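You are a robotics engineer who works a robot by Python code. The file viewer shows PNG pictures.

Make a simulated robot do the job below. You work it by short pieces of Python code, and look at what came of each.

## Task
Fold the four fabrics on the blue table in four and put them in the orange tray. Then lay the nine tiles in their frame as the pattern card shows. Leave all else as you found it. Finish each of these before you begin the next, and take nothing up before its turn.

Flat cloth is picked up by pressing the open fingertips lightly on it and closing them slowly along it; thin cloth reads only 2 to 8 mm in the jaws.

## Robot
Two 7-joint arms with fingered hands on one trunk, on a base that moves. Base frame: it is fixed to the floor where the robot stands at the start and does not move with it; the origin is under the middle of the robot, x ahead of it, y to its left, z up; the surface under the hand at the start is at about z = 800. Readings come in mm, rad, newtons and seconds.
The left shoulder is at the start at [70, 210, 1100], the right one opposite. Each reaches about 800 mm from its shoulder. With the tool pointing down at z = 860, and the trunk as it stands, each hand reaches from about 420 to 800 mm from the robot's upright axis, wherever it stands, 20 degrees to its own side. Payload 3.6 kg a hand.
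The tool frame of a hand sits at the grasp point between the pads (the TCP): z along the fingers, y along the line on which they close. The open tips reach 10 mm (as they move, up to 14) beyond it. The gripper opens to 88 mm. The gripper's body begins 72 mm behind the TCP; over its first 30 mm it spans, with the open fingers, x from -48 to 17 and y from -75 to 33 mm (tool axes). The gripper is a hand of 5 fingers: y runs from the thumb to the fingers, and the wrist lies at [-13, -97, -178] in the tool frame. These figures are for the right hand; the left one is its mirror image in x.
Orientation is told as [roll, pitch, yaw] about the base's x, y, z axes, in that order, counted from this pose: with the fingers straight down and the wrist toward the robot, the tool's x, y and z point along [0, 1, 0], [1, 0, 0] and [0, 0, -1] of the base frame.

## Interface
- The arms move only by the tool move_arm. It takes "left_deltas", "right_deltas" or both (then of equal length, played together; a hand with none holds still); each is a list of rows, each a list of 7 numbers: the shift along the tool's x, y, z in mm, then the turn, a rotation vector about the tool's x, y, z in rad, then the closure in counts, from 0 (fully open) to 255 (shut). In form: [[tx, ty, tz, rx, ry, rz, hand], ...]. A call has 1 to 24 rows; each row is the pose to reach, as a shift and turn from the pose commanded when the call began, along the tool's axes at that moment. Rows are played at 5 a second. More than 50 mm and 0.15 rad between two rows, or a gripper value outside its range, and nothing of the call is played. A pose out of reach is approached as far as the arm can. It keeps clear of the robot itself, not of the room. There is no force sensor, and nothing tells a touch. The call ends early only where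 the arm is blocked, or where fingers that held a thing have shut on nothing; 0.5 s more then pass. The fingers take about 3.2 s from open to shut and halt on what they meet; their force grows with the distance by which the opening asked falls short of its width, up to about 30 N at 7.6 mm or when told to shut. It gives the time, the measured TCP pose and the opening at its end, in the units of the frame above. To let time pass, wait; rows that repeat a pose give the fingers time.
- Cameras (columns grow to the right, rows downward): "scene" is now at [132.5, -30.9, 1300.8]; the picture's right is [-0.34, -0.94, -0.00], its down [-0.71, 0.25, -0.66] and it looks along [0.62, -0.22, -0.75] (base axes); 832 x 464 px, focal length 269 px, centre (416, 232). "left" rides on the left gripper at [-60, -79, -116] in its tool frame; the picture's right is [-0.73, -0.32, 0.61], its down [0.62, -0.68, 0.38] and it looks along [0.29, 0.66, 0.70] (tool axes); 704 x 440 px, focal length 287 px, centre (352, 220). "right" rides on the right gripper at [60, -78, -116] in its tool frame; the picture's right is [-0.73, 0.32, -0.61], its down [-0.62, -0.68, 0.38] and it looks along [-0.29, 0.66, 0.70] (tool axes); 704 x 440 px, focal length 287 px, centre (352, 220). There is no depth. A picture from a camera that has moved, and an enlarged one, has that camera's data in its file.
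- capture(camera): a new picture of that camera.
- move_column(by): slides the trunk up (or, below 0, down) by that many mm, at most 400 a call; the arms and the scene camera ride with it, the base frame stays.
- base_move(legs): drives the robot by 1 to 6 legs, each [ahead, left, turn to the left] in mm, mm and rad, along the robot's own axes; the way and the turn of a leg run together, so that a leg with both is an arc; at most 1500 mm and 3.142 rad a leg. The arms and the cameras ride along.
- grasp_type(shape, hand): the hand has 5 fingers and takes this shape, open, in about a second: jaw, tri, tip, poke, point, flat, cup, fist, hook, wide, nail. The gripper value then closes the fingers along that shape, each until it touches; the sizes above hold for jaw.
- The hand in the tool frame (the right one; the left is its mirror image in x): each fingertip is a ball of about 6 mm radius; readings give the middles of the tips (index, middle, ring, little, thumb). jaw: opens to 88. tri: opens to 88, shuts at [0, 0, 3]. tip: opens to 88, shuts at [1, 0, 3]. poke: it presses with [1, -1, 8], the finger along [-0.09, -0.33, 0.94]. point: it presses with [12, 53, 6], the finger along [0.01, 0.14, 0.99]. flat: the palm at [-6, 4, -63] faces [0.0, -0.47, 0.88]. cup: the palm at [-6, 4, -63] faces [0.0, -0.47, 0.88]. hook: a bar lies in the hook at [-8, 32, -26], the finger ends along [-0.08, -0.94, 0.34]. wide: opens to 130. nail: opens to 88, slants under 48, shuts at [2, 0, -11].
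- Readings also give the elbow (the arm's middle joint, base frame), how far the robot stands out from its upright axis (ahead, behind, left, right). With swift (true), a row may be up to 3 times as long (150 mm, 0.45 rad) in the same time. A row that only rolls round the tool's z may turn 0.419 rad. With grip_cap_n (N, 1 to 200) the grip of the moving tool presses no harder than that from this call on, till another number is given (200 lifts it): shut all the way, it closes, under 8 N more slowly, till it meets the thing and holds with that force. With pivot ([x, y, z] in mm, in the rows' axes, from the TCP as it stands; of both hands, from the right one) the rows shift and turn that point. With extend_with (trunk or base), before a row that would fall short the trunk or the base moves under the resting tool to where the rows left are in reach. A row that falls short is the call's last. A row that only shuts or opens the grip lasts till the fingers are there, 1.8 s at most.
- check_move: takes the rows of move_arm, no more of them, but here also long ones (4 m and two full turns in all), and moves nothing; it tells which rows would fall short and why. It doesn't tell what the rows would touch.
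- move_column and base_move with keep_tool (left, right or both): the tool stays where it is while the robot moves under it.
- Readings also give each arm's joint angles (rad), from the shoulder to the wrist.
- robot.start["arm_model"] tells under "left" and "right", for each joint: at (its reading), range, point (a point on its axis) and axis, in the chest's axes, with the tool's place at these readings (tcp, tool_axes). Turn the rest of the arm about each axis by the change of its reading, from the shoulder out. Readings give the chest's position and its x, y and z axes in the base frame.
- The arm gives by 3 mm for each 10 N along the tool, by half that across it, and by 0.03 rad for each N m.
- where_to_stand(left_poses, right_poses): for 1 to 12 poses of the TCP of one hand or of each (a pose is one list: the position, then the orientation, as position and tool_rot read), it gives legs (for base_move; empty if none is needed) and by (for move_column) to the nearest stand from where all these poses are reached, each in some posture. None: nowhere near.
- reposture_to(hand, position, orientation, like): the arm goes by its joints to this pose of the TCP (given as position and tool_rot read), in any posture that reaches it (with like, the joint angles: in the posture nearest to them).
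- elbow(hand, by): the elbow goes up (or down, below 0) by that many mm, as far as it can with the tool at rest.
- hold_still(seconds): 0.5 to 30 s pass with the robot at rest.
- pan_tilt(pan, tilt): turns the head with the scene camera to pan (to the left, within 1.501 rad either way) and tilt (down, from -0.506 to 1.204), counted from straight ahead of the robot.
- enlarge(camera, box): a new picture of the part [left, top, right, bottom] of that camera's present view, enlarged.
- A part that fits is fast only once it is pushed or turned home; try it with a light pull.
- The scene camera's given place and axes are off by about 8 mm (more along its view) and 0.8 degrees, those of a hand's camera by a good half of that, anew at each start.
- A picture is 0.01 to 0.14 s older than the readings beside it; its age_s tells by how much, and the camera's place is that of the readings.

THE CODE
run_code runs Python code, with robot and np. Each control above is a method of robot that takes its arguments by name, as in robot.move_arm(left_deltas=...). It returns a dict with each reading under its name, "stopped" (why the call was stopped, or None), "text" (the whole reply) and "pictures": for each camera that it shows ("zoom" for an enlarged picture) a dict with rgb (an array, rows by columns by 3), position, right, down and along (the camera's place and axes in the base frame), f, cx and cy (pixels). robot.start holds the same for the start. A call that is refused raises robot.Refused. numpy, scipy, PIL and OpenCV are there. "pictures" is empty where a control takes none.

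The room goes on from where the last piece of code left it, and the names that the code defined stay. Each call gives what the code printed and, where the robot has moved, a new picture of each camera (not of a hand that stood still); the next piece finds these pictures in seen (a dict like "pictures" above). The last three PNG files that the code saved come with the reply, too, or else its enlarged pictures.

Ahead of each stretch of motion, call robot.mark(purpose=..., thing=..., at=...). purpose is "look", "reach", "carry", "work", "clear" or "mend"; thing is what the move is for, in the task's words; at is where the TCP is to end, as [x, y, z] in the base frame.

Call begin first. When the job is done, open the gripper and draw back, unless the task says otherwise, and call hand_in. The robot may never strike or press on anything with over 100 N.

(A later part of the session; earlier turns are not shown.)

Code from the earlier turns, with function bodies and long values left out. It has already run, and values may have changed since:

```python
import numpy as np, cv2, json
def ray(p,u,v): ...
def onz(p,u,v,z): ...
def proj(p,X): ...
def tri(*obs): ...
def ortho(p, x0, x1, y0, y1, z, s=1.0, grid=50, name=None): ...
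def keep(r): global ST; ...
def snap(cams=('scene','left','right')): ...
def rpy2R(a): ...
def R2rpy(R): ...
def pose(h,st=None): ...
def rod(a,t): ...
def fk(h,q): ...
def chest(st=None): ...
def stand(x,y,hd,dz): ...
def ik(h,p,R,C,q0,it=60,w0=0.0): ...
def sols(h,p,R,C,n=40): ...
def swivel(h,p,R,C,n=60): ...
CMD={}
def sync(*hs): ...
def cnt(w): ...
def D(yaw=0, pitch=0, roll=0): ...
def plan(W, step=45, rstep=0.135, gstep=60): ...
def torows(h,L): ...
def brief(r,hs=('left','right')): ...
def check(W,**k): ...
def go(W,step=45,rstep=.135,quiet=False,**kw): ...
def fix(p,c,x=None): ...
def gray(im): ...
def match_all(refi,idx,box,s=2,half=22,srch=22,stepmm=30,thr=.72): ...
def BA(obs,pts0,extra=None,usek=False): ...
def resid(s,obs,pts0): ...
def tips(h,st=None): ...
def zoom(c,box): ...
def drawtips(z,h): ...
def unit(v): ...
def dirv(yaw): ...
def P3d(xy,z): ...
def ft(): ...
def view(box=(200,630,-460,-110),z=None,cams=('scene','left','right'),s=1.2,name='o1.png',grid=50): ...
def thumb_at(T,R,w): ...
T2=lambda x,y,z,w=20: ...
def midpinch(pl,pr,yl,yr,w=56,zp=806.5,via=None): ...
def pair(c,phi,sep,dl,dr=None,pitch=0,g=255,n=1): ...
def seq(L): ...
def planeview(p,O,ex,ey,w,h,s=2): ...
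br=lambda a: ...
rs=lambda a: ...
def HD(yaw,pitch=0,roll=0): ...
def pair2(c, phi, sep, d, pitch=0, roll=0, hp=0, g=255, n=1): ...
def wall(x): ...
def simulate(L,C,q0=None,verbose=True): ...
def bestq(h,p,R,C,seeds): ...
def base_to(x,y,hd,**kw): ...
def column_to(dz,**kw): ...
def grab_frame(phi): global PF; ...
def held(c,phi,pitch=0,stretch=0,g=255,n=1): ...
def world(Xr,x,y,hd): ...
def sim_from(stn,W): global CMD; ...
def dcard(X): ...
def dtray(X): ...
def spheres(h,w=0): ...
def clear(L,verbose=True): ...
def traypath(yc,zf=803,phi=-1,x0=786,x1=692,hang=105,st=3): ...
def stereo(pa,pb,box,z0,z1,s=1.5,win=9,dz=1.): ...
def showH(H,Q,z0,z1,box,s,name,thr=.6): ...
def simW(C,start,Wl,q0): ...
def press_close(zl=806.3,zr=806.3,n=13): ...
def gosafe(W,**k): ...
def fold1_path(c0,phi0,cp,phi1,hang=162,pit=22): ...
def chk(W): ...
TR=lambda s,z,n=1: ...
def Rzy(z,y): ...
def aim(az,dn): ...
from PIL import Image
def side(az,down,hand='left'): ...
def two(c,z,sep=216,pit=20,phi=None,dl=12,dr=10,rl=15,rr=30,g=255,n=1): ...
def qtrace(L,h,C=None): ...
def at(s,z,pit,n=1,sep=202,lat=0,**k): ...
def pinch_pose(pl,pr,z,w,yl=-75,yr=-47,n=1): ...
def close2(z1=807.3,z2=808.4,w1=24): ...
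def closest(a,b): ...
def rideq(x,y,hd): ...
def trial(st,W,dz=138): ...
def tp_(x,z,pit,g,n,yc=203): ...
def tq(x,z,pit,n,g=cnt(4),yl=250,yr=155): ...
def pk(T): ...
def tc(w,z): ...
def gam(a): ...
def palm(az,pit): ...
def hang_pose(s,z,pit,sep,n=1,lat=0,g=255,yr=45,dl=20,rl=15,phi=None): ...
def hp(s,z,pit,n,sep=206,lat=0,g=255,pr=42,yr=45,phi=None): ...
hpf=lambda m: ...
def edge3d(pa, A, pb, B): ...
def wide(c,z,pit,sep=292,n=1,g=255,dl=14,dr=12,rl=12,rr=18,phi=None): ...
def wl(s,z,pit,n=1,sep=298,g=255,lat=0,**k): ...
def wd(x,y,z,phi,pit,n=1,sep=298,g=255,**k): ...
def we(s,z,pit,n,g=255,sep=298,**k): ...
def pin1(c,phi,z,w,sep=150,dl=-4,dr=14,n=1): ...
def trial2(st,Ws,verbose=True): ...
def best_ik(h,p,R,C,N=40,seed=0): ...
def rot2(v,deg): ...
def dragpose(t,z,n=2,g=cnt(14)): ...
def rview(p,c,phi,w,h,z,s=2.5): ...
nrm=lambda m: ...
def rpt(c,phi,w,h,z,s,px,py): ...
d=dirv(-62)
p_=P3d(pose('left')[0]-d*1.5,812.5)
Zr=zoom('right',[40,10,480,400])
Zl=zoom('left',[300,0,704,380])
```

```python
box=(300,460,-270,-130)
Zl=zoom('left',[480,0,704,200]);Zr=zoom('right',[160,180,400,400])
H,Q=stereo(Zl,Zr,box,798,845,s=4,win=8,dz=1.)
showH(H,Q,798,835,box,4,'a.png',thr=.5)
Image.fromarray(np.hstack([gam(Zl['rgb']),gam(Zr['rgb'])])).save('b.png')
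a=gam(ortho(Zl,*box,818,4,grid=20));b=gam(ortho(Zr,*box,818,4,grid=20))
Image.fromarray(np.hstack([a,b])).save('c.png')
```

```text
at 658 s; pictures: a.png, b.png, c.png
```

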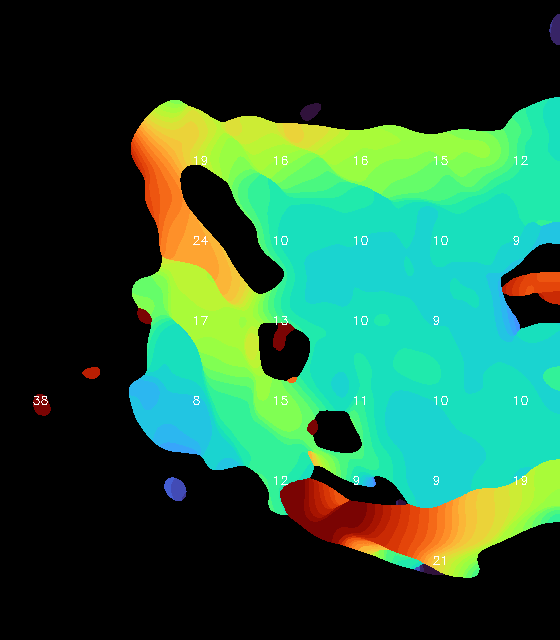

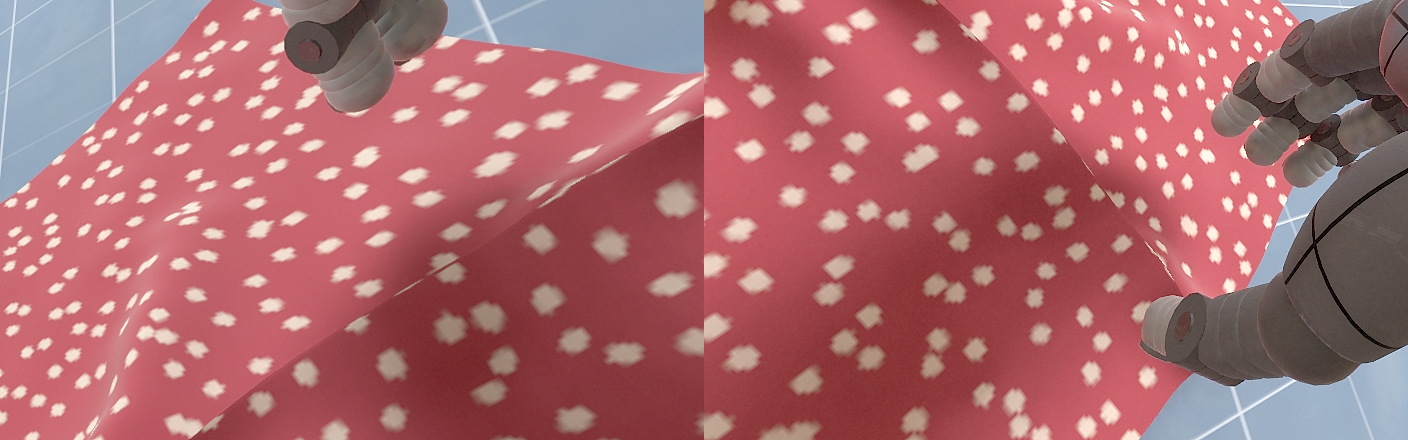

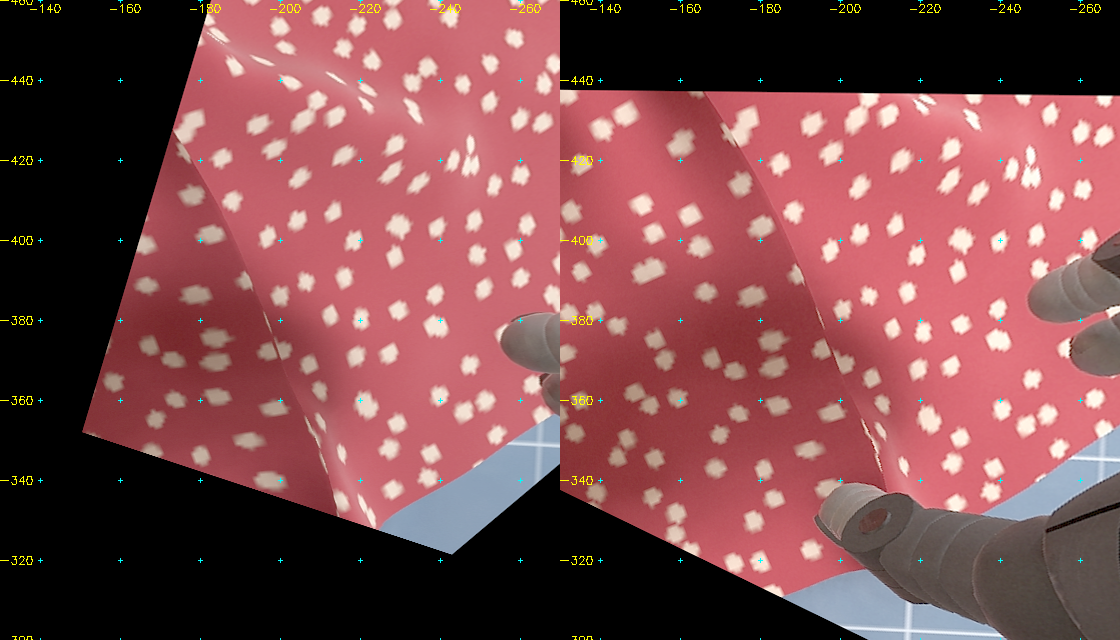

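```python
gosafe({'left':[(p_+[0,0,52],None,255,3)]})
Zl=zoom('left',[440,0,704,230]);Zr=zoom('right',[160,180,400,400])
H,Q=stereo(Zl,Zr,box,798,860,s=4,win=8,dz=1.)
showH(H,Q,798,850,box,4,'a.png',thr=.5)
Image.fromarray(np.hstack([gam(Zl['rgb']),gam(Zr['rgb'])])).save('b.png')
```

```text
["left joints allow a turn about the tool's z of: [1.047, -1.745]"]
 left p=[ 485.2 -129.6  863.8] err=[-0.6   0.88 -0.7 ] rerr=[0.   0.22 0.11] w=0.0 elb=[285.0, 173.0, 1161.0] q=[ 0.62  0.45 -1.2   1.24  0.96 -0.58 -0.21]
 t 659.5 chest [-14.3, -91.5, 1389.7] stands [560.0, 270.0, 400.0, 290.0] stopped: None
at 660 s; pictures: scene, left, a.png, b.png
```

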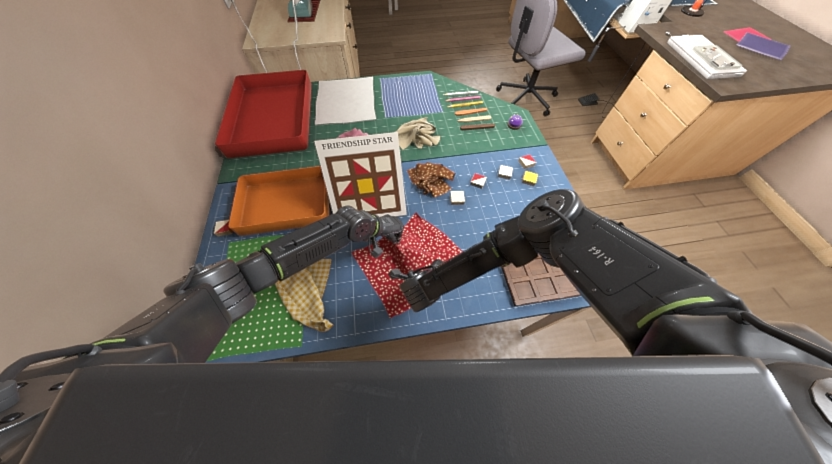

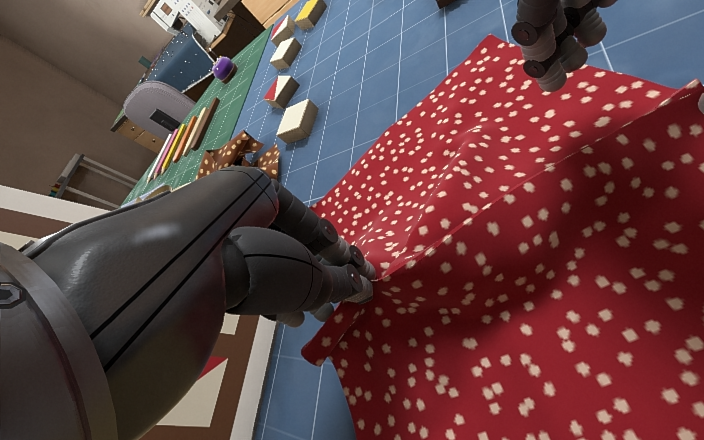

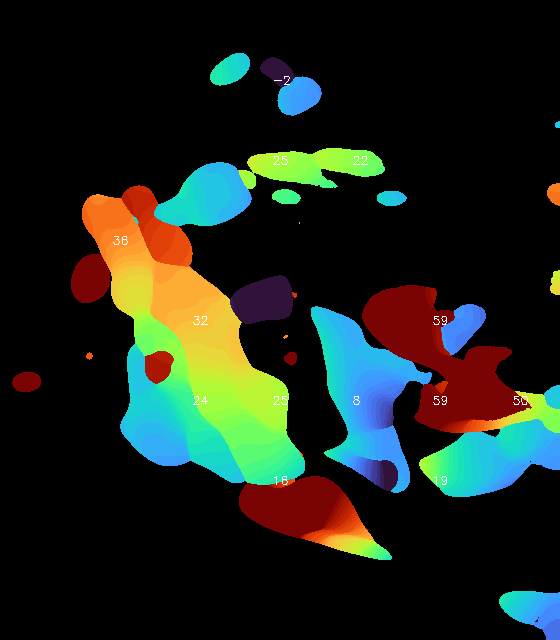

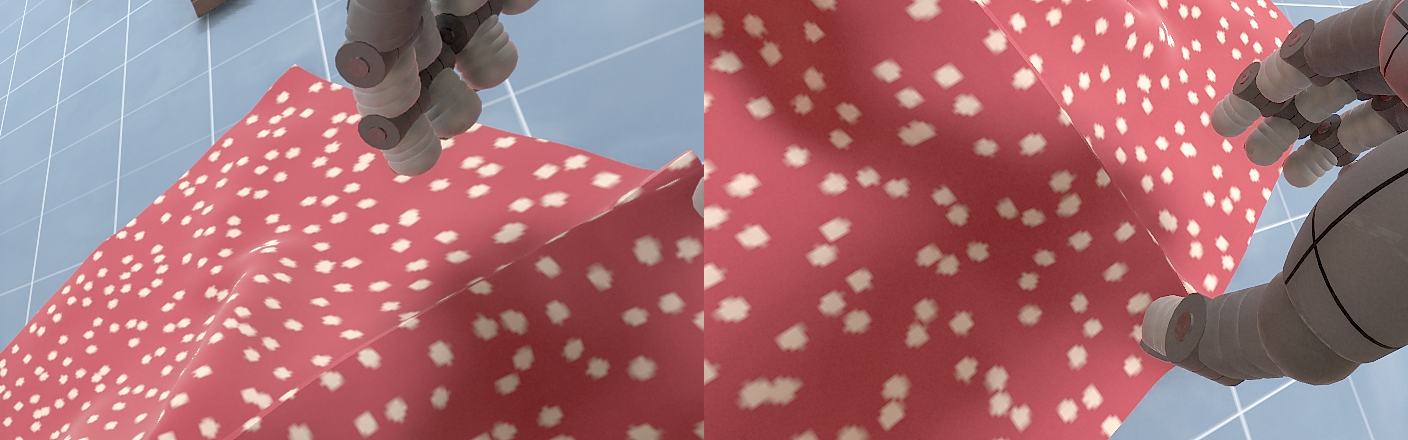

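```python
PR=np.array([364.,-199,0]);RR=D(-49,0,3)
W={'left':[(None,None,255,3),(None,None,255,2)],'right':[(P3d(PR,828),RR,cnt(44),3),(P3d(PR,813.5),None,cnt(40),2)]}
t=chk(W);print(t);c=clear(plan(W))
if 'every row' in t and c['hands']>8:
    robot.mark(purpose='reach',thing='red fabric: ridge on its mid-line',at=P3d(PR,813).tolist())
    go({'right':W['right']})
    gosafe({'right':[(None,None,cnt(14),5)]});ft()
    Zl=zoom('left',[500,20,704,200]);Zr=zoom('right',[220,180,440,380])
    Image.fromarray(np.hstack([gam(Zl['rgb']),gam(Zr['rgb'])])).save('b.png')
```

```text
every row is in reach
{'left': {'card': 108, 'tray': 213, 'wall': 467}, 'right': {'card': 219, 'tray': 321, 'wall': 574}, 'hands': 21}
["right joints allow a turn about the tool's z of: [0.698, -1.92]"]
 right p=[ 363.8 -198.9  813.1] err=[-0.2  0.1 -0.4] rerr=[-0.12 -0.08  0.1 ] w=39.4 elb=[240.0, -351.0, 1189.0] q=[ 0.92  0.06 -2.19  1.3   0.45 -1.37  2.58]
 t 661.1 chest [-14.4, -91.4, 1389.1] stands [560.0, 270.0, 400.0, 280.0] stopped: None
["right joints allow a turn about the tool's z of: [0.698, -1.92]"]
 right p=[ 363.6 -198.9  812.8] err=[-0.4  0.1 -0.7] rerr=[-0.12 -0.02  0.1 ] w=12.2 elb=[240.0, -352.0, 1188.0] q=[ 0.92  0.06 -2.19  1.3   0.45 -1.37  2.59]
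 t 663.3 chest [-14.3, -91.4, 1389.1] stands [560.0, 270.0, 400.0, 280.0] stopped: None
left [[-5.5, 5.3, 4.0], [8.4, 3.4, 4.9], [23.7, -0.5, 0.6], [34.9, 1.1, -10.2], [0.1, -1.5, 3.1]] z [859.9 858.5 862.4 872.8 860.6]
right [[5.1, 8.3, 1.7], [-9.0, 12.3, 2.8], [-23.5, 8.9, 0.7], [-36.5, 8.5, -10.1], [0.7, -4.2, 0.4]] z [811.4 809.6 810.9 821.  812.4]
at 663 s; pictures: scene, right, b.png
```

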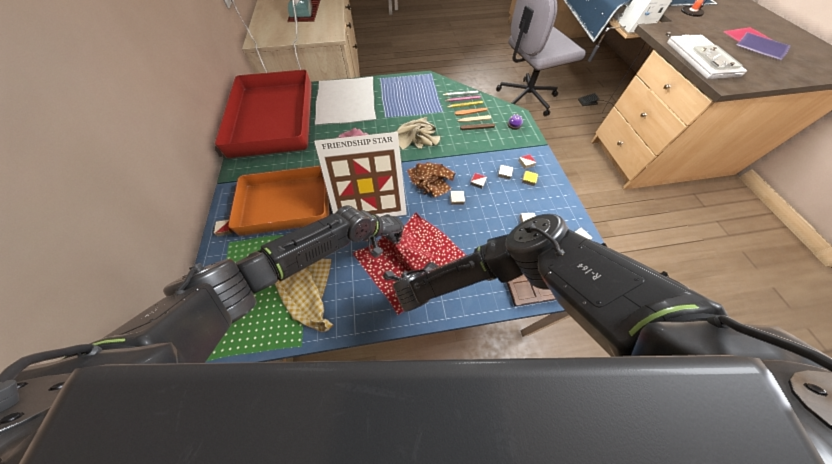

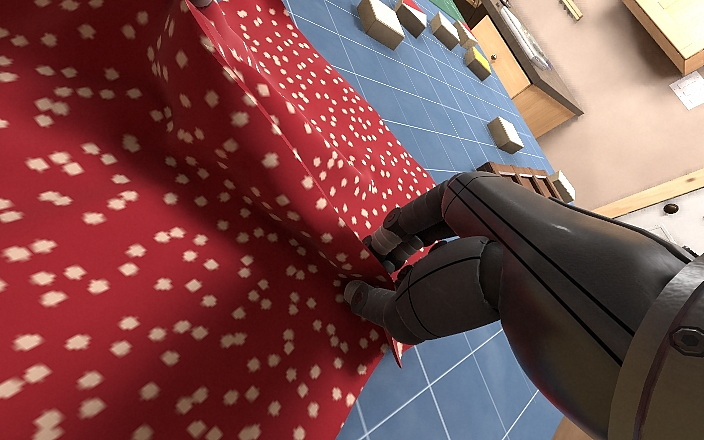

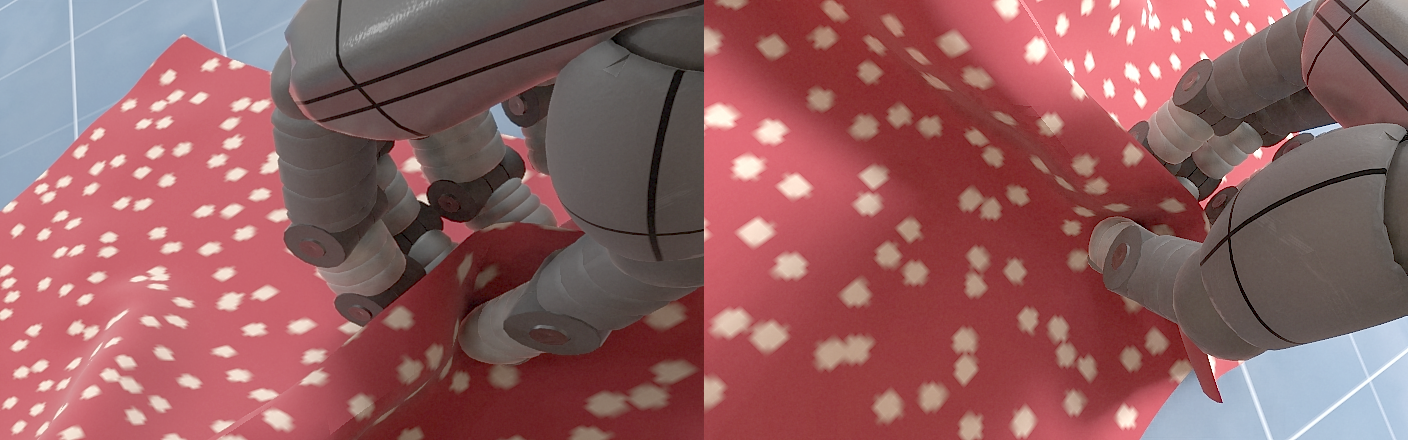

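```python
gosafe({'right':[(None,None,255,2),(None,None,255,1)]});ft()
dv=CMD['left'][0]-CMD['right'][0];print(np.linalg.norm(dv),np.degrees(np.arctan2(dv[1],dv[0]))-90)
def hd2(x,y,z,phi,pit,n=1,sep=146,g=255,dl=5,dr=11,rl=3,rr=4): return two([x,y,0],z,sep=sep,pit=pit,phi=phi,dl=dl,dr=dr,rl=rl,rr=rr,g=g,n=n)
UP=[hd2(428,-163,875,-58,1,3),hd2(445,-168,935,-50,8,3),hd2(470,-170,990,-34,16,3),hd2(505,-160,1010,24,24,12)]
W=seq(UP);print(chk(W));simulate(plan(W),chest());clear(plan(W))
```

```text
["right joints allow a turn about the tool's z of: [0.698, -1.92]"]
 right p=[ 363.7 -198.9  812.9] err=[-0.3  0.1 -0.6] rerr=[-0.12 -0.02  0.1 ] w=2.9 elb=[240.0, -352.0, 1188.0] q=[ 0.92  0.06 -2.19  1.3   0.45 -1.37  2.59]
 t 665.1 chest [-14.3, -91.3, 1389.1] stands [560.0, 270.0, 400.0, 280.0] stopped: None
left [[-5.5, 5.3, 4.0], [8.4, 3.4, 4.9], [23.7, -0.5, 0.6], [34.9, 1.1, -10.2], [0.1, -1.5, 3.1]] z [859.9 858.5 862.4 872.8 860.6]
right [[6.1, 7.8, 3.5], [-9.1, 8.2, 1.9], [-23.0, 2.4, -0.1], [-35.5, 5.2, -9.7], [0.5, -0.8, -0.4]] z [809.7 810.5 811.8 820.8 813.3]
148.76428145020748 -60.637140811188324
every row is in reach
left err 0.0 margin 0.04 wall 199 q [ 0.05  0.04 -0.66  1.82 -0.9  -1.38  1.15] elbow end [ 131.   89. 1083.]
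right err 4.6 margin 0.03 wall 568 q [ 1.52  0.41 -2.4   1.52 -0.83 -0.42  2.59] elbow end [ 275. -466. 1354.]
{'left': {'card': 108, 'tray': 209, 'wall': 438}, 'right': {'card': 154, 'tray': 328, 'wall': 575}, 'hands': 5}
at 665 s; pictures: scene, right
```

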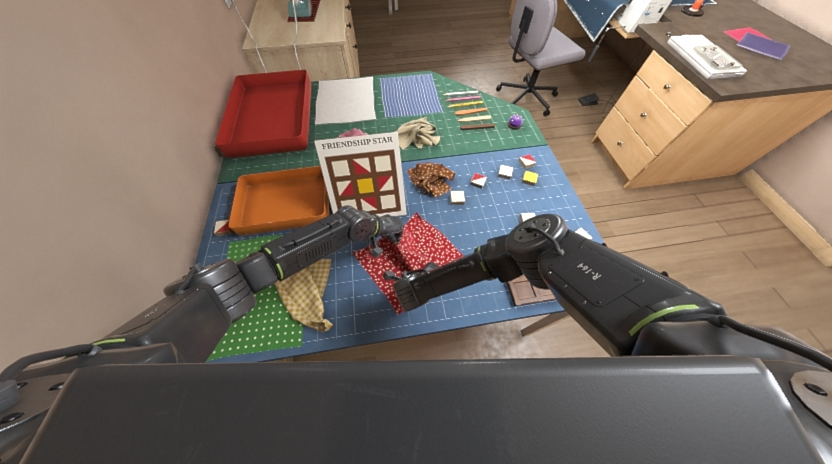

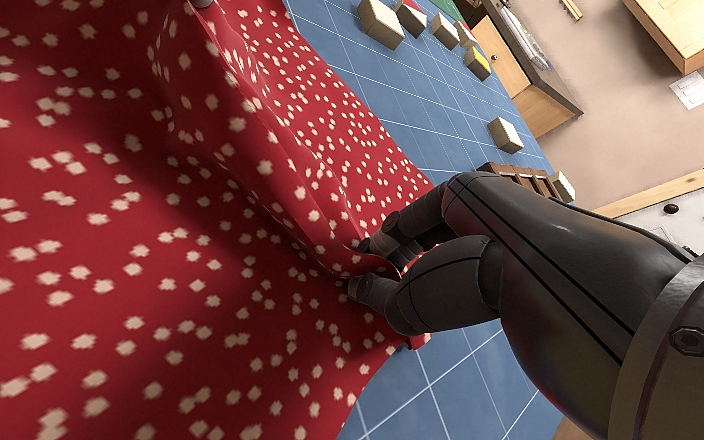

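```python
k=dict(dl=9,dr=12,rl=6,rr=7)
UP=[hd2(428,-163,875,-58,1,4,**k),hd2(445,-168,935,-50,8,4,**k),hd2(470,-170,992,-34,16,4,**k),hd2(535,-172,1012,18,26,12,**k)]
W=seq(UP);t=chk(W);print(t);simulate(plan(W),chest());c=clear(plan(W))
if 'every row' in t and c['hands']>10:
    robot.mark(purpose='work',thing='red fabric: first fold',at=UP[-1]['right'][0].tolist())
    go(W);ft()
    Zs3=zoom('scene',[340,160,510,280]);Image.fromarray(gam(Zs3['rgb'])).save('a.png')
```

```text
every row is in reach
left err 0.0 margin 0.24 wall 189 q [ 0.11  0.09 -0.61  1.79 -0.76 -1.17  1.05] elbow end [ 150.  104. 1086.]
right err 2.5 margin 0.03 wall 570 q [ 1.5   0.41 -2.38  1.43 -0.89 -0.42  2.7 ] elbow end [ 274. -466. 1347.]
{'left': {'card': 108, 'tray': 200, 'wall': 427}, 'right': {'card': 143, 'tray': 328, 'wall': 576}, 'hands': 28}
["left joints allow a turn about the tool's z of: [5.236, -0.524]", "right joints allow a turn about the tool's z of: [2.793, -1.92]"]
 left p=[ 511.  -102.7 1012.1] err=[-1.44 -0.13  0.1 ] rerr=[-0.13 -0.12 -0.27] w=0.0 elb=[150.0, 109.0, 1087.0] q=[ 0.11  0.12 -0.63  1.8  -0.75 -1.19  1.08]
 right p=[ 557.4 -242.  1011.7] err=[-0.16 -0.57 -0.3 ] rerr=[ 0.07 -0.29 -0.24] w=0.8 elb=[242.0, -494.0, 1302.0] q=[ 1.29  0.54 -2.01  1.44 -0.62 -0.26  2.14]
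 t 671.0 chest [-14.7, -92.4, 1389.5] stands [630.0, 270.0, 290.0, 420.0] stopped: None
left [[-7.1, 10.0, 5.6], [8.9, -0.7, 3.5], [23.7, -0.5, 0.6], [34.9, 1.1, -10.2], [-2.3, 3.0, 2.1]] z [1011.6 1008.4 1010.6 1020.7 1011.6]
right [[6.5, 4.7, 2.8], [-9.1, 8.2, 1.9], [-22.9, 1.3, 0.6], [-35.0, 3.2, -9.8], [-1.4, -0.9, 0.0]] z [1011.3 1013.4 1011.4 1021.5 1011.3]
at 671 s; pictures: scene, right, left, a.png
```

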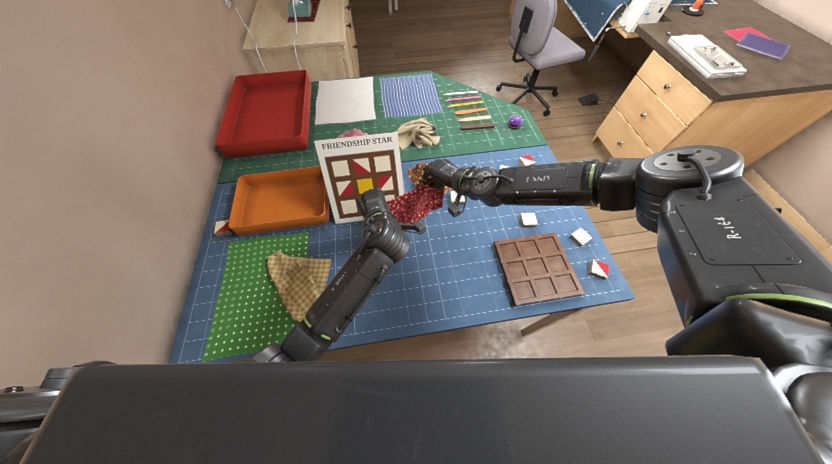

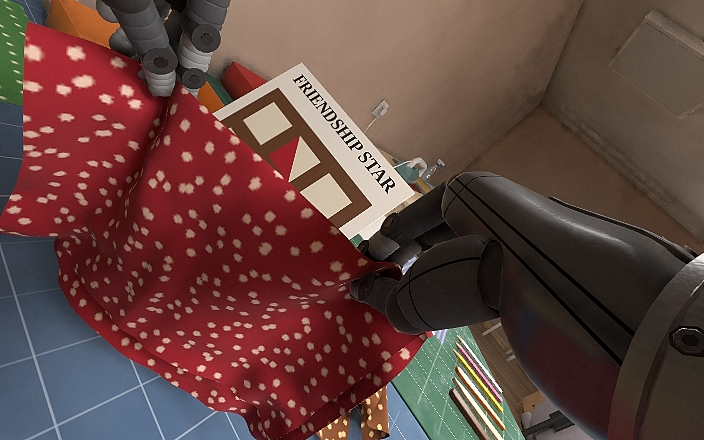

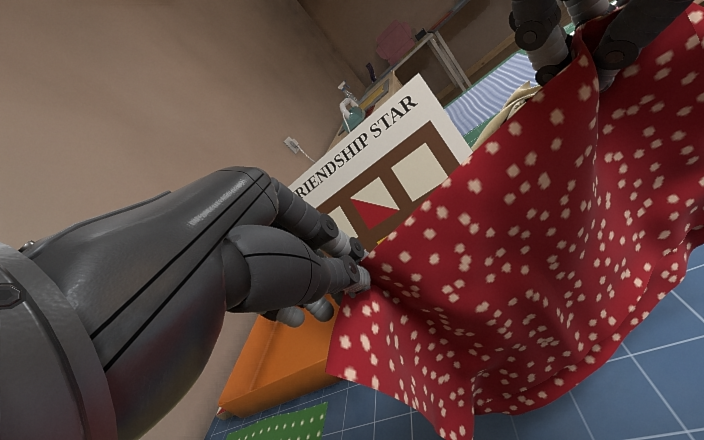

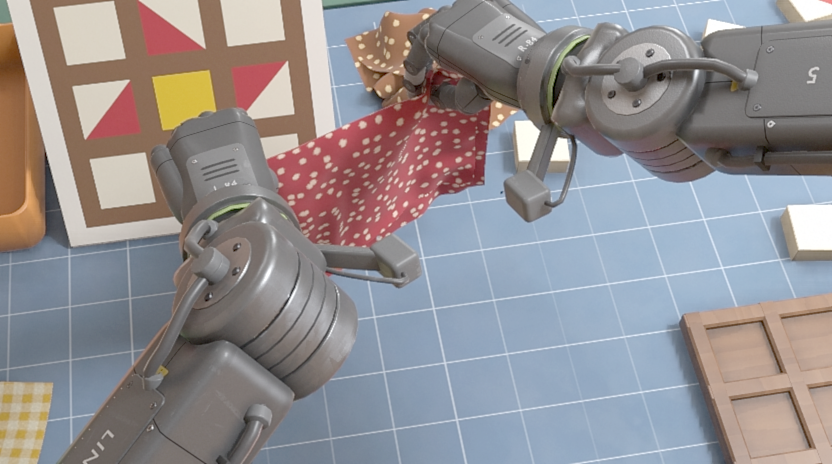

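```python
k=dict(dl=20,dr=20,rl=6,rr=7)
S1=[hd2(372,-240,1012,0,27,8,**k)]
W=seq(S1);t=chk(W);print(t);simulate(plan(W),chest());c=clear(plan(W))
old=dict(CMD)
for h in CMD:CMD[h]=S1[-1][h][:2]
st=(-250,-108,-11);new,el=rideq(*st);print({h:new[h][0].round() for h in new});CMD.update(new)
S2=[hd2(140,-258,860,0,22,6,**k),hd2(200,-256,840,2,15,4,**k),hd2(300,-240,832,14,6,8,**k)]
o=simulate(plan(seq(S2)),stand(st[0],st[1],np.radians(st[2]),290));CMD.update(old)
```

```text
every row is in reach
left err 0.0 margin 0.24 wall 273 q [-0.06  0.26 -0.91  2.08 -0.72 -1.09  0.87] elbow end [ 102.  159. 1086.]
right err 0.0 margin 0.31 wall 768 q [ 1.28  1.   -2.26  2.14 -0.68 -0.78  1.95] elbow end [ 133. -585. 1319.]
{'left': {'card': 196, 'tray': 255, 'wall': 542}, 'right': {'card': 166, 'tray': 362, 'wall': 717}, 'hands': 46}
{'left': array([ 141., -187., 1012.]), 'right': array([ 141., -333., 1012.])}
left err 0.0 margin 0.39 wall 300 q [ 0.32  0.06 -0.73  1.07 -0.36 -0.75  1.08] elbow end [ -20.   61. 1106.]
right err 7.5 margin 0.25 wall 807 q [ 0.79  0.09 -1.05  0.28 -1.21  0.55  1.8 ] elbow end [   8. -372. 1185.]
at 673 s; pictures: scene
```

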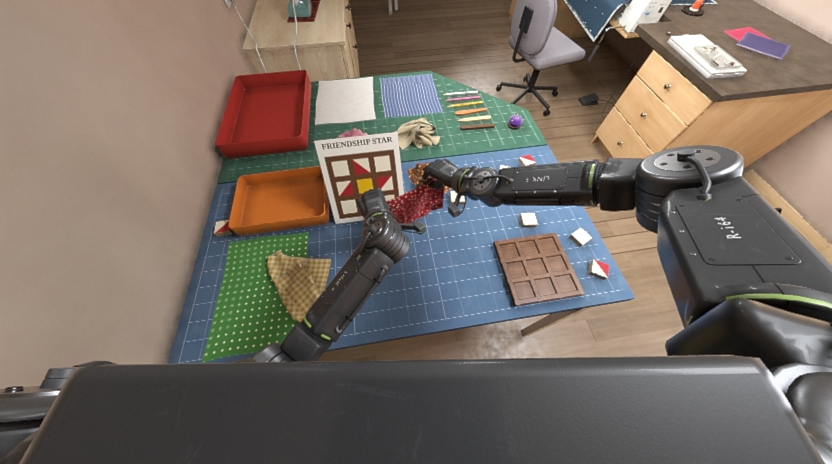

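```python
S1=[hd2(372,-215,1012,0,27,8,**k)]
robot.mark(purpose='work',thing='red fabric: lay the first fold',at=[270,-290,834])
go(seq(S1),quiet=True)
base_to(-255,-105,-11);print({h:CMD[h][0].round() for h in CMD})
S2=[hd2(132,-230,950,0,26,3,**k),hd2(138,-230,860,0,22,3,**k),hd2(200,-228,840,3,15,4,**k),hd2(262,-220,832,13,7,6,**k)]
W=seq(S2);t=chk(W);print(t)
if 'every row' in t:
    go(W);ft()
    Zs3=zoom('scene',[340,190,520,320]);Image.fromarray(gam(Zs3['rgb'])).save('a.png')
```

```text
["left joints allow a turn about the tool's z of: [4.887, -0.873]", "right joints allow a turn about the tool's z of: [0.698, -4.538]"]
base [-251.3, -108.0, -0.198] stands [450.0, 270.0, 360.0, 520.0] None
{'left': array([ 136., -156., 1011.]), 'right': array([ 137., -304., 1011.])}
every row is in reach
["left joints allow a turn about the tool's z of: [1.047, -0.698]", "right joints allow a turn about the tool's z of: [0.0, -0.349]"]
 left p=[ 245.5 -149.   832.8] err=[-0.08 -0.13  0.8 ] rerr=[-0.12  0.2   0.14] w=0.0 elb=[-52.0, 97.0, 1095.0] q=[ 0.22  0.16 -0.77  1.27 -0.38 -0.8   1.1 ]
 right p=[ 278.6 -290.6  832.4] err=[0.18 0.53 0.4 ] rerr=[-0.   -0.17 -0.15] w=0.7 elb=[-19.0, -438.0, 1190.0] q=[ 0.85  0.32 -1.65  0.78 -0.98  0.22  2.15]
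 t 683.3 chest [-249.7, -107.4, 1389.4] stands [610.0, 270.0, 310.0, 350.0] stopped: None
left [[-7.9, 13.6, 6.3], [8.8, -4.4, 1.4], [23.7, -0.5, 0.6], [34.9, 1.1, -10.2], [-3.3, 5.8, 1.2]] z [828.6 830.4 830.8 841.  832.5]
right [[5.6, 6.5, 2.3], [-9.1, 8.2, 1.9], [-22.9, 1.3, 0.6], [-35.0, 3.2, -9.8], [-1.6, -0.9, -0.1]] z [831.3 830.8 830.2 839.8 832.3]
at 683 s; pictures: scene, right, left, a.png
```

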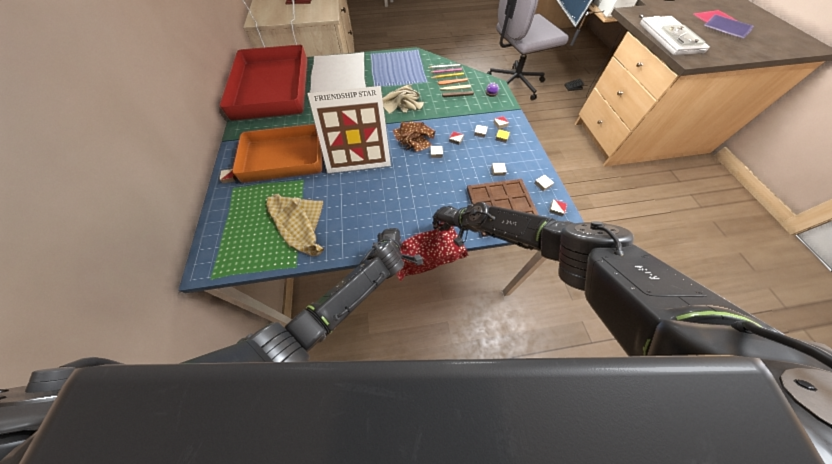

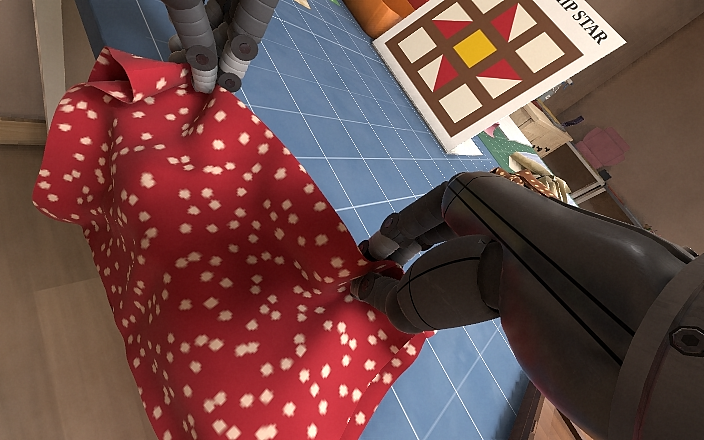

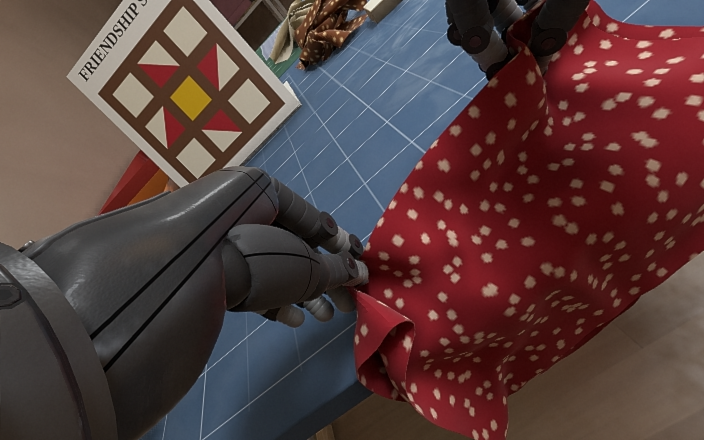

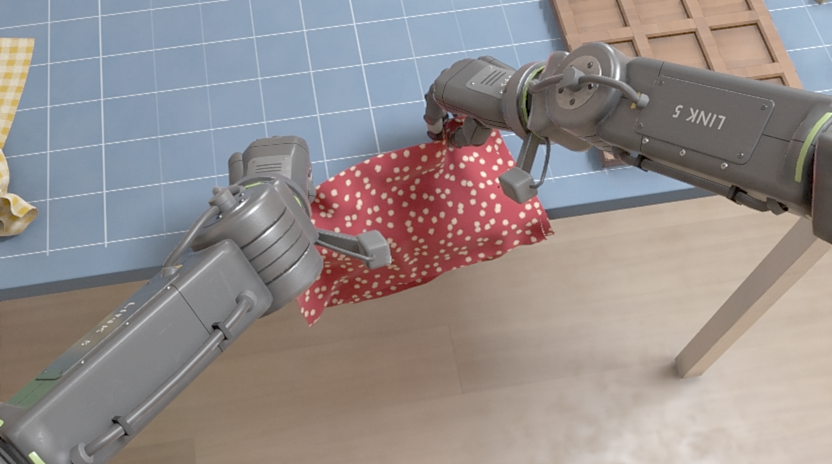

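```python
k=dict(dl=24,dr=20,rl=12,rr=7)
go(seq([hd2(275,-219,856,15,4,3,sep=148,**k)]),quiet=True)
base_to(-25,-75,-11);print({h:CMD[h][0].round() for h in CMD});ft()
V=view((280,620,-380,0),cams=('scene','left','right'),s=1.2)
```

```text
["left joints allow a turn about the tool's z of: [0.873, -0.873]", "right joints allow a turn about the tool's z of: [0.0, -0.175]"]
base [-30.7, -75.5, -0.187] stands [630.0, 270.0, 340.0, 340.0] None
{'left': array([ 483., -110.,  856.]), 'right': array([ 522., -252.,  856.])}
left [[-7.9, 13.6, 6.3], [8.8, -4.4, 1.4], [23.7, -0.5, 0.6], [34.9, 1.1, -10.2], [-3.3, 5.8, 1.2]] z [852.1 852.8 851.1 859.8 855.8]
right [[6.0, 5.7, 2.3], [-9.1, 8.2, 1.9], [-22.9, 1.3, 0.6], [-35.0, 3.2, -9.8], [-1.6, -0.9, -0.1]] z [854.7 853.7 853.2 862.5 855.9]
at 687 s; pictures: scene, right, left, o1.png
```

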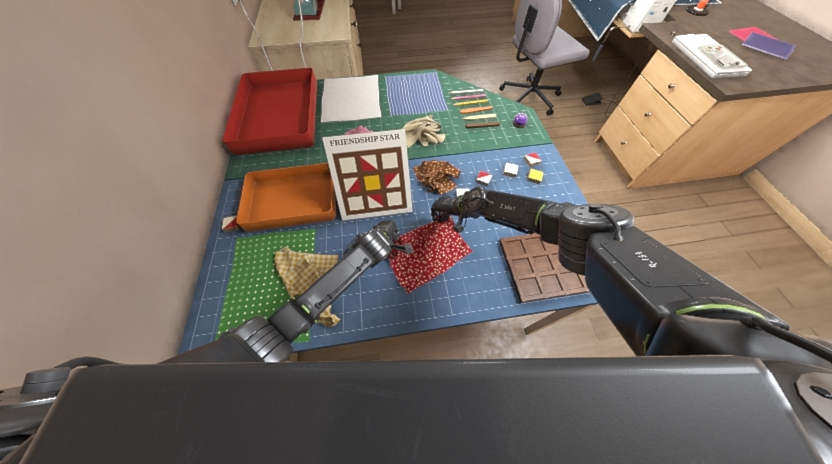

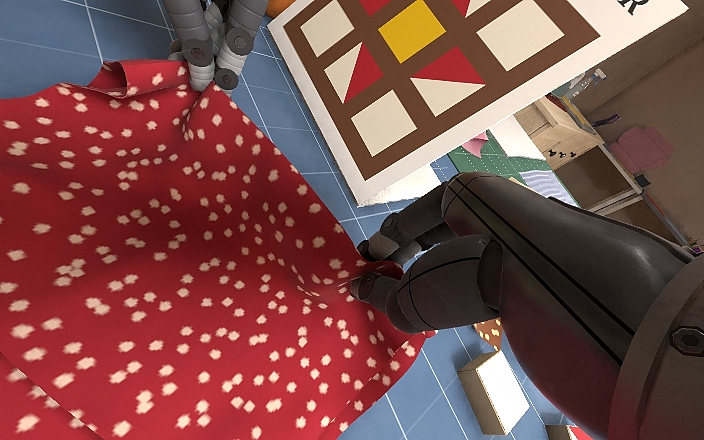

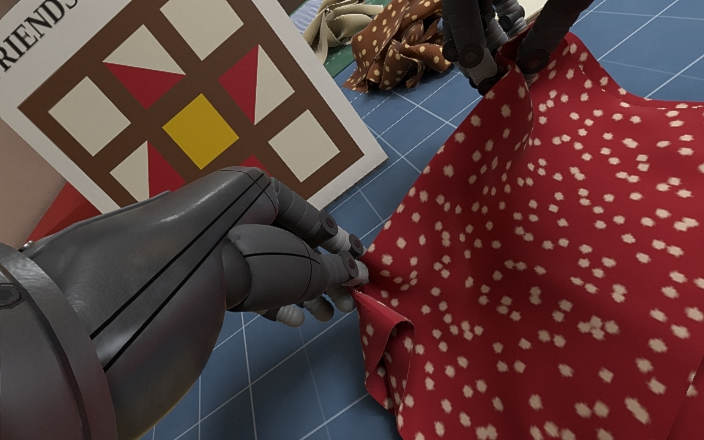

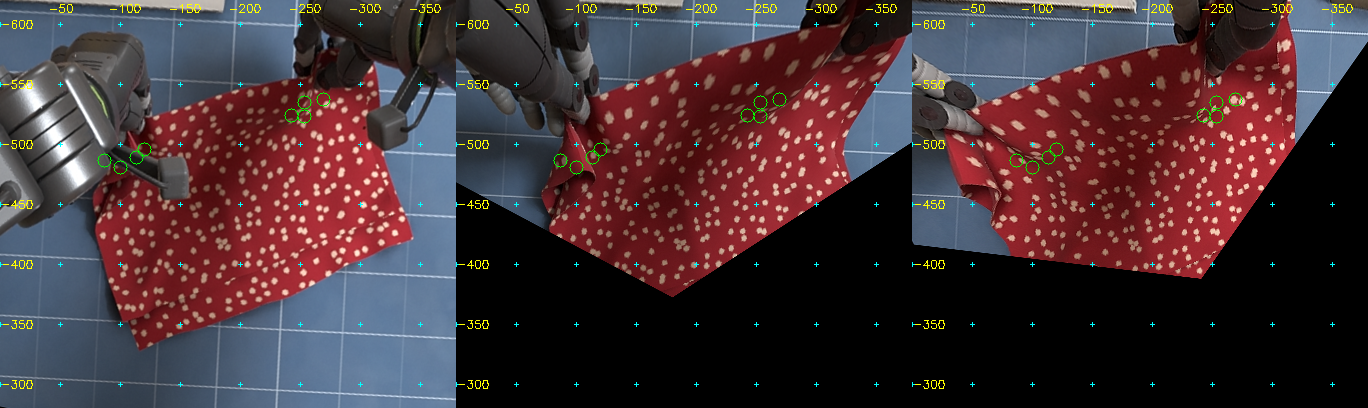

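```python
k=dict(dl=16,dr=16,rl=8,rr=7)
A=[hd2(520,-176,836,18,0,2,sep=148,**k),hd2(533,-172,824,19,-2,2,sep=148,**k)]
W=seq(A);t=chk(W);print(t);clear(plan(W))
if 'every row' in t:
    go(W,quiet=True)
    robot.mark(purpose='clear',thing='red fabric',at=A[-1]['right'][0].tolist())
    go({h:[(None,None,cnt(36),1),(None,None,None,1)] for h in CMD});ft()
    Zl=zoom('left',[280,180,560,440]);Zr=zoom('right',[220,180,480,400])
    Image.fromarray(np.hstack([gam(Zl['rgb']),gam(Zr['rgb'])])).save('b.png')
```

```text
right hand would fall short: row 2, 3, 4 (row 2: the arm is stretched; short by 7.0 mm and 0.017 rad; the last pose is in reach with the trunk moved b
{'left': {'card': 89, 'tray': 157, 'wall': 493}, 'right': {'card': 61, 'tray': 299, 'wall': 699}, 'hands': 66}
at 687 s; pictures: scene
```

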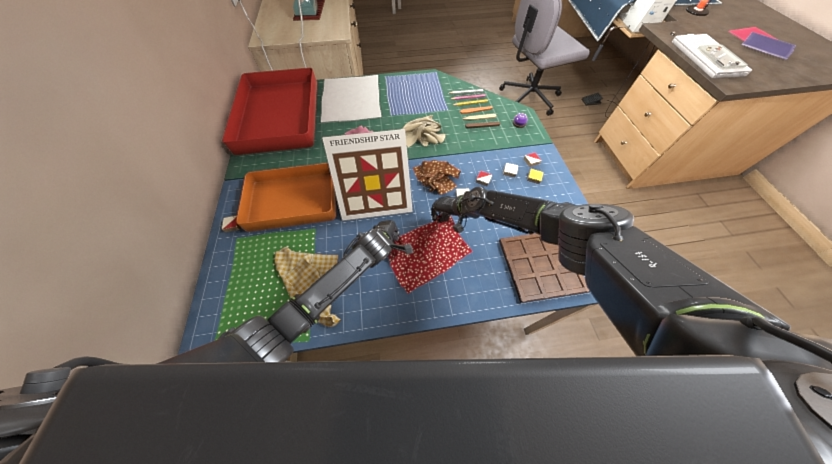

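```python
column_to(240,keep_tool='both')
W=seq(A);t=chk(W);print(t)
if 'every row' in t:
    go(W,quiet=True)
    robot.mark(purpose='clear',thing='red fabric',at=A[-1]['right'][0].tolist())
    go({h:[(None,None,cnt(36),1),(None,None,None,1)] for h in CMD});ft()
    Zl=zoom('left',[280,180,560,440]);Zr=zoom('right',[220,180,480,400])
    Image.fromarray(np.hstack([gam(Zl['rgb']),gam(Zr['rgb'])])).save('b.png')
```

```text
chest [-22.8, -73.3, 1340.3] None
every row is in reach
["left joints allow a turn about the tool's z of: [0.873, -0.873]", "right joints allow a turn about the tool's z of: [0.0, 0.0]"]
["left joints allow a turn about the tool's z of: [0.873, -0.873]", "right joints allow a turn about the tool's z of: [0.0, 0.0]"]
 left p=[ 508.7 -101.8  823.7] err=[-0.21  0.23 -0.3 ] rerr=[ 0.07  0.07 -0.11] w=36.9 elb=[205.0, 130.0, 1058.0] q=[ 0.33  0.16 -0.69  1.31 -0.1  -0.99  1.05]
 right p=[ 555.9 -241.   823.7] err=[-1.19  0.97 -0.3 ] rerr=[ 0.07 -0.04  0.13] w=36.4 elb=[254.0, -314.0, 1164.0] q=[ 0.92  0.   -1.09  0.25 -1.52  0.67  2.18]
 t 692.2 chest [-22.8, -72.9, 1340.2] stands [670.0, 270.0, 320.0, 270.0] stopped: None
left [[-5.3, 24.8, 3.4], [9.6, 23.8, 3.6], [22.7, 24.7, -0.4], [35.9, 25.7, -10.4], [0.1, -24.8, 1.2]] z [820.3 817.9 819.9 827.8 823.4]
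right [[5.4, 23.9, 2.7], [-9.4, 24.0, 1.8], [-22.8, 23.6, -0.3], [-35.6, 25.4, -10.2], [-0.1, -25.0, 2.1]] z [820.9 819.8 820.2 828.3 822.5]
at 692 s; pictures: scene, right, left, b.png
```

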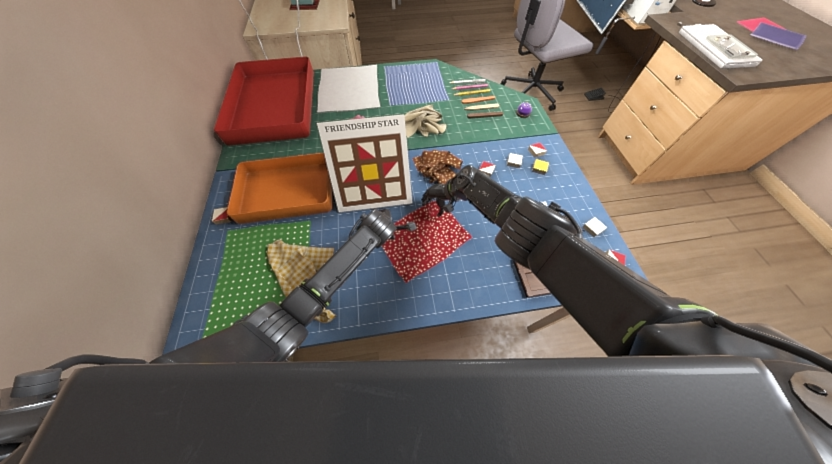

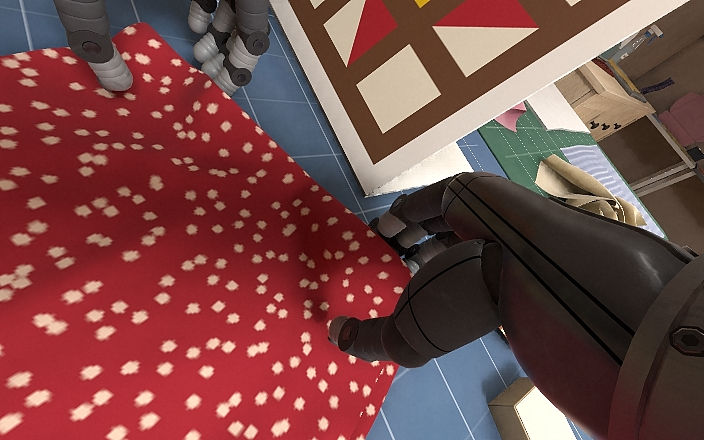

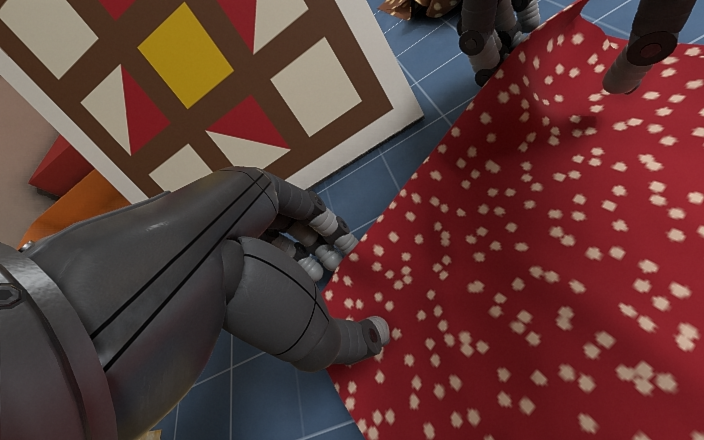

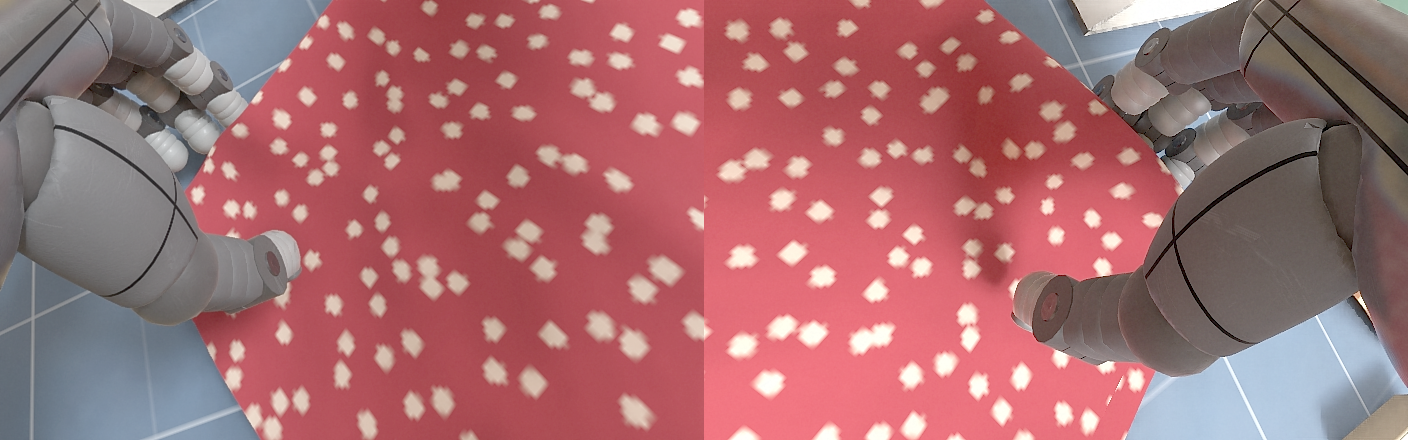

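```python
a=CMD['left'][0].copy();b=CMD['right'][0].copy();fw=dirv(19)
W={'left':[(a+fw*4+[0,0,3],None,cnt(62),5),(a+fw*8+[0,0,30],None,None,2),((480,-60,905),D(-25,3,-5),cnt(50),4)],
   'right':[(b+[0,0,3],None,cnt(80),5),(b+fw*6+[0,0,32],None,None,2),((490,-290,905),D(10,5,5),cnt(50),4)]}
t=chk(W);print(t);clear(plan(W))
go(W)
V=view((280,620,-400,0),cams=('scene',),s=2.2)
```

```text
every row is in reach
{'left': {'card': 63, 'tray': 146, 'wall': 422}, 'right': {'card': 31, 'tray': 280, 'wall': 683}, 'hands': 66}
["left joints allow a turn about the tool's z of: [3.142, -0.698]", "right joints allow a turn about the tool's z of: [0.0, -1.745]"]
 left p=[480.5 -59.9 904.2] err=[ 0.5  0.1 -0.8] rerr=[-0.09  0.01  0.1 ] w=49.7 elb=[207.0, 237.0, 1084.0] q=[ 0.3   0.53 -0.75  1.77  0.28 -0.98  0.61]
 right p=[ 489.8 -289.5  904.9] err=[-0.2  0.5 -0.1] rerr=[ 0.06 -0.14  0.09] w=49.7 elb=[90.0, -345.0, 1050.0] q=[ 0.23  0.14 -0.24  1.56 -2.78  1.03  3.01]
 t 695.9 chest [-22.9, -73.0, 1340.1] stands [610.0, 270.0, 420.0, 310.0] stopped: None
at 696 s; pictures: scene, right, left, o1.png
```

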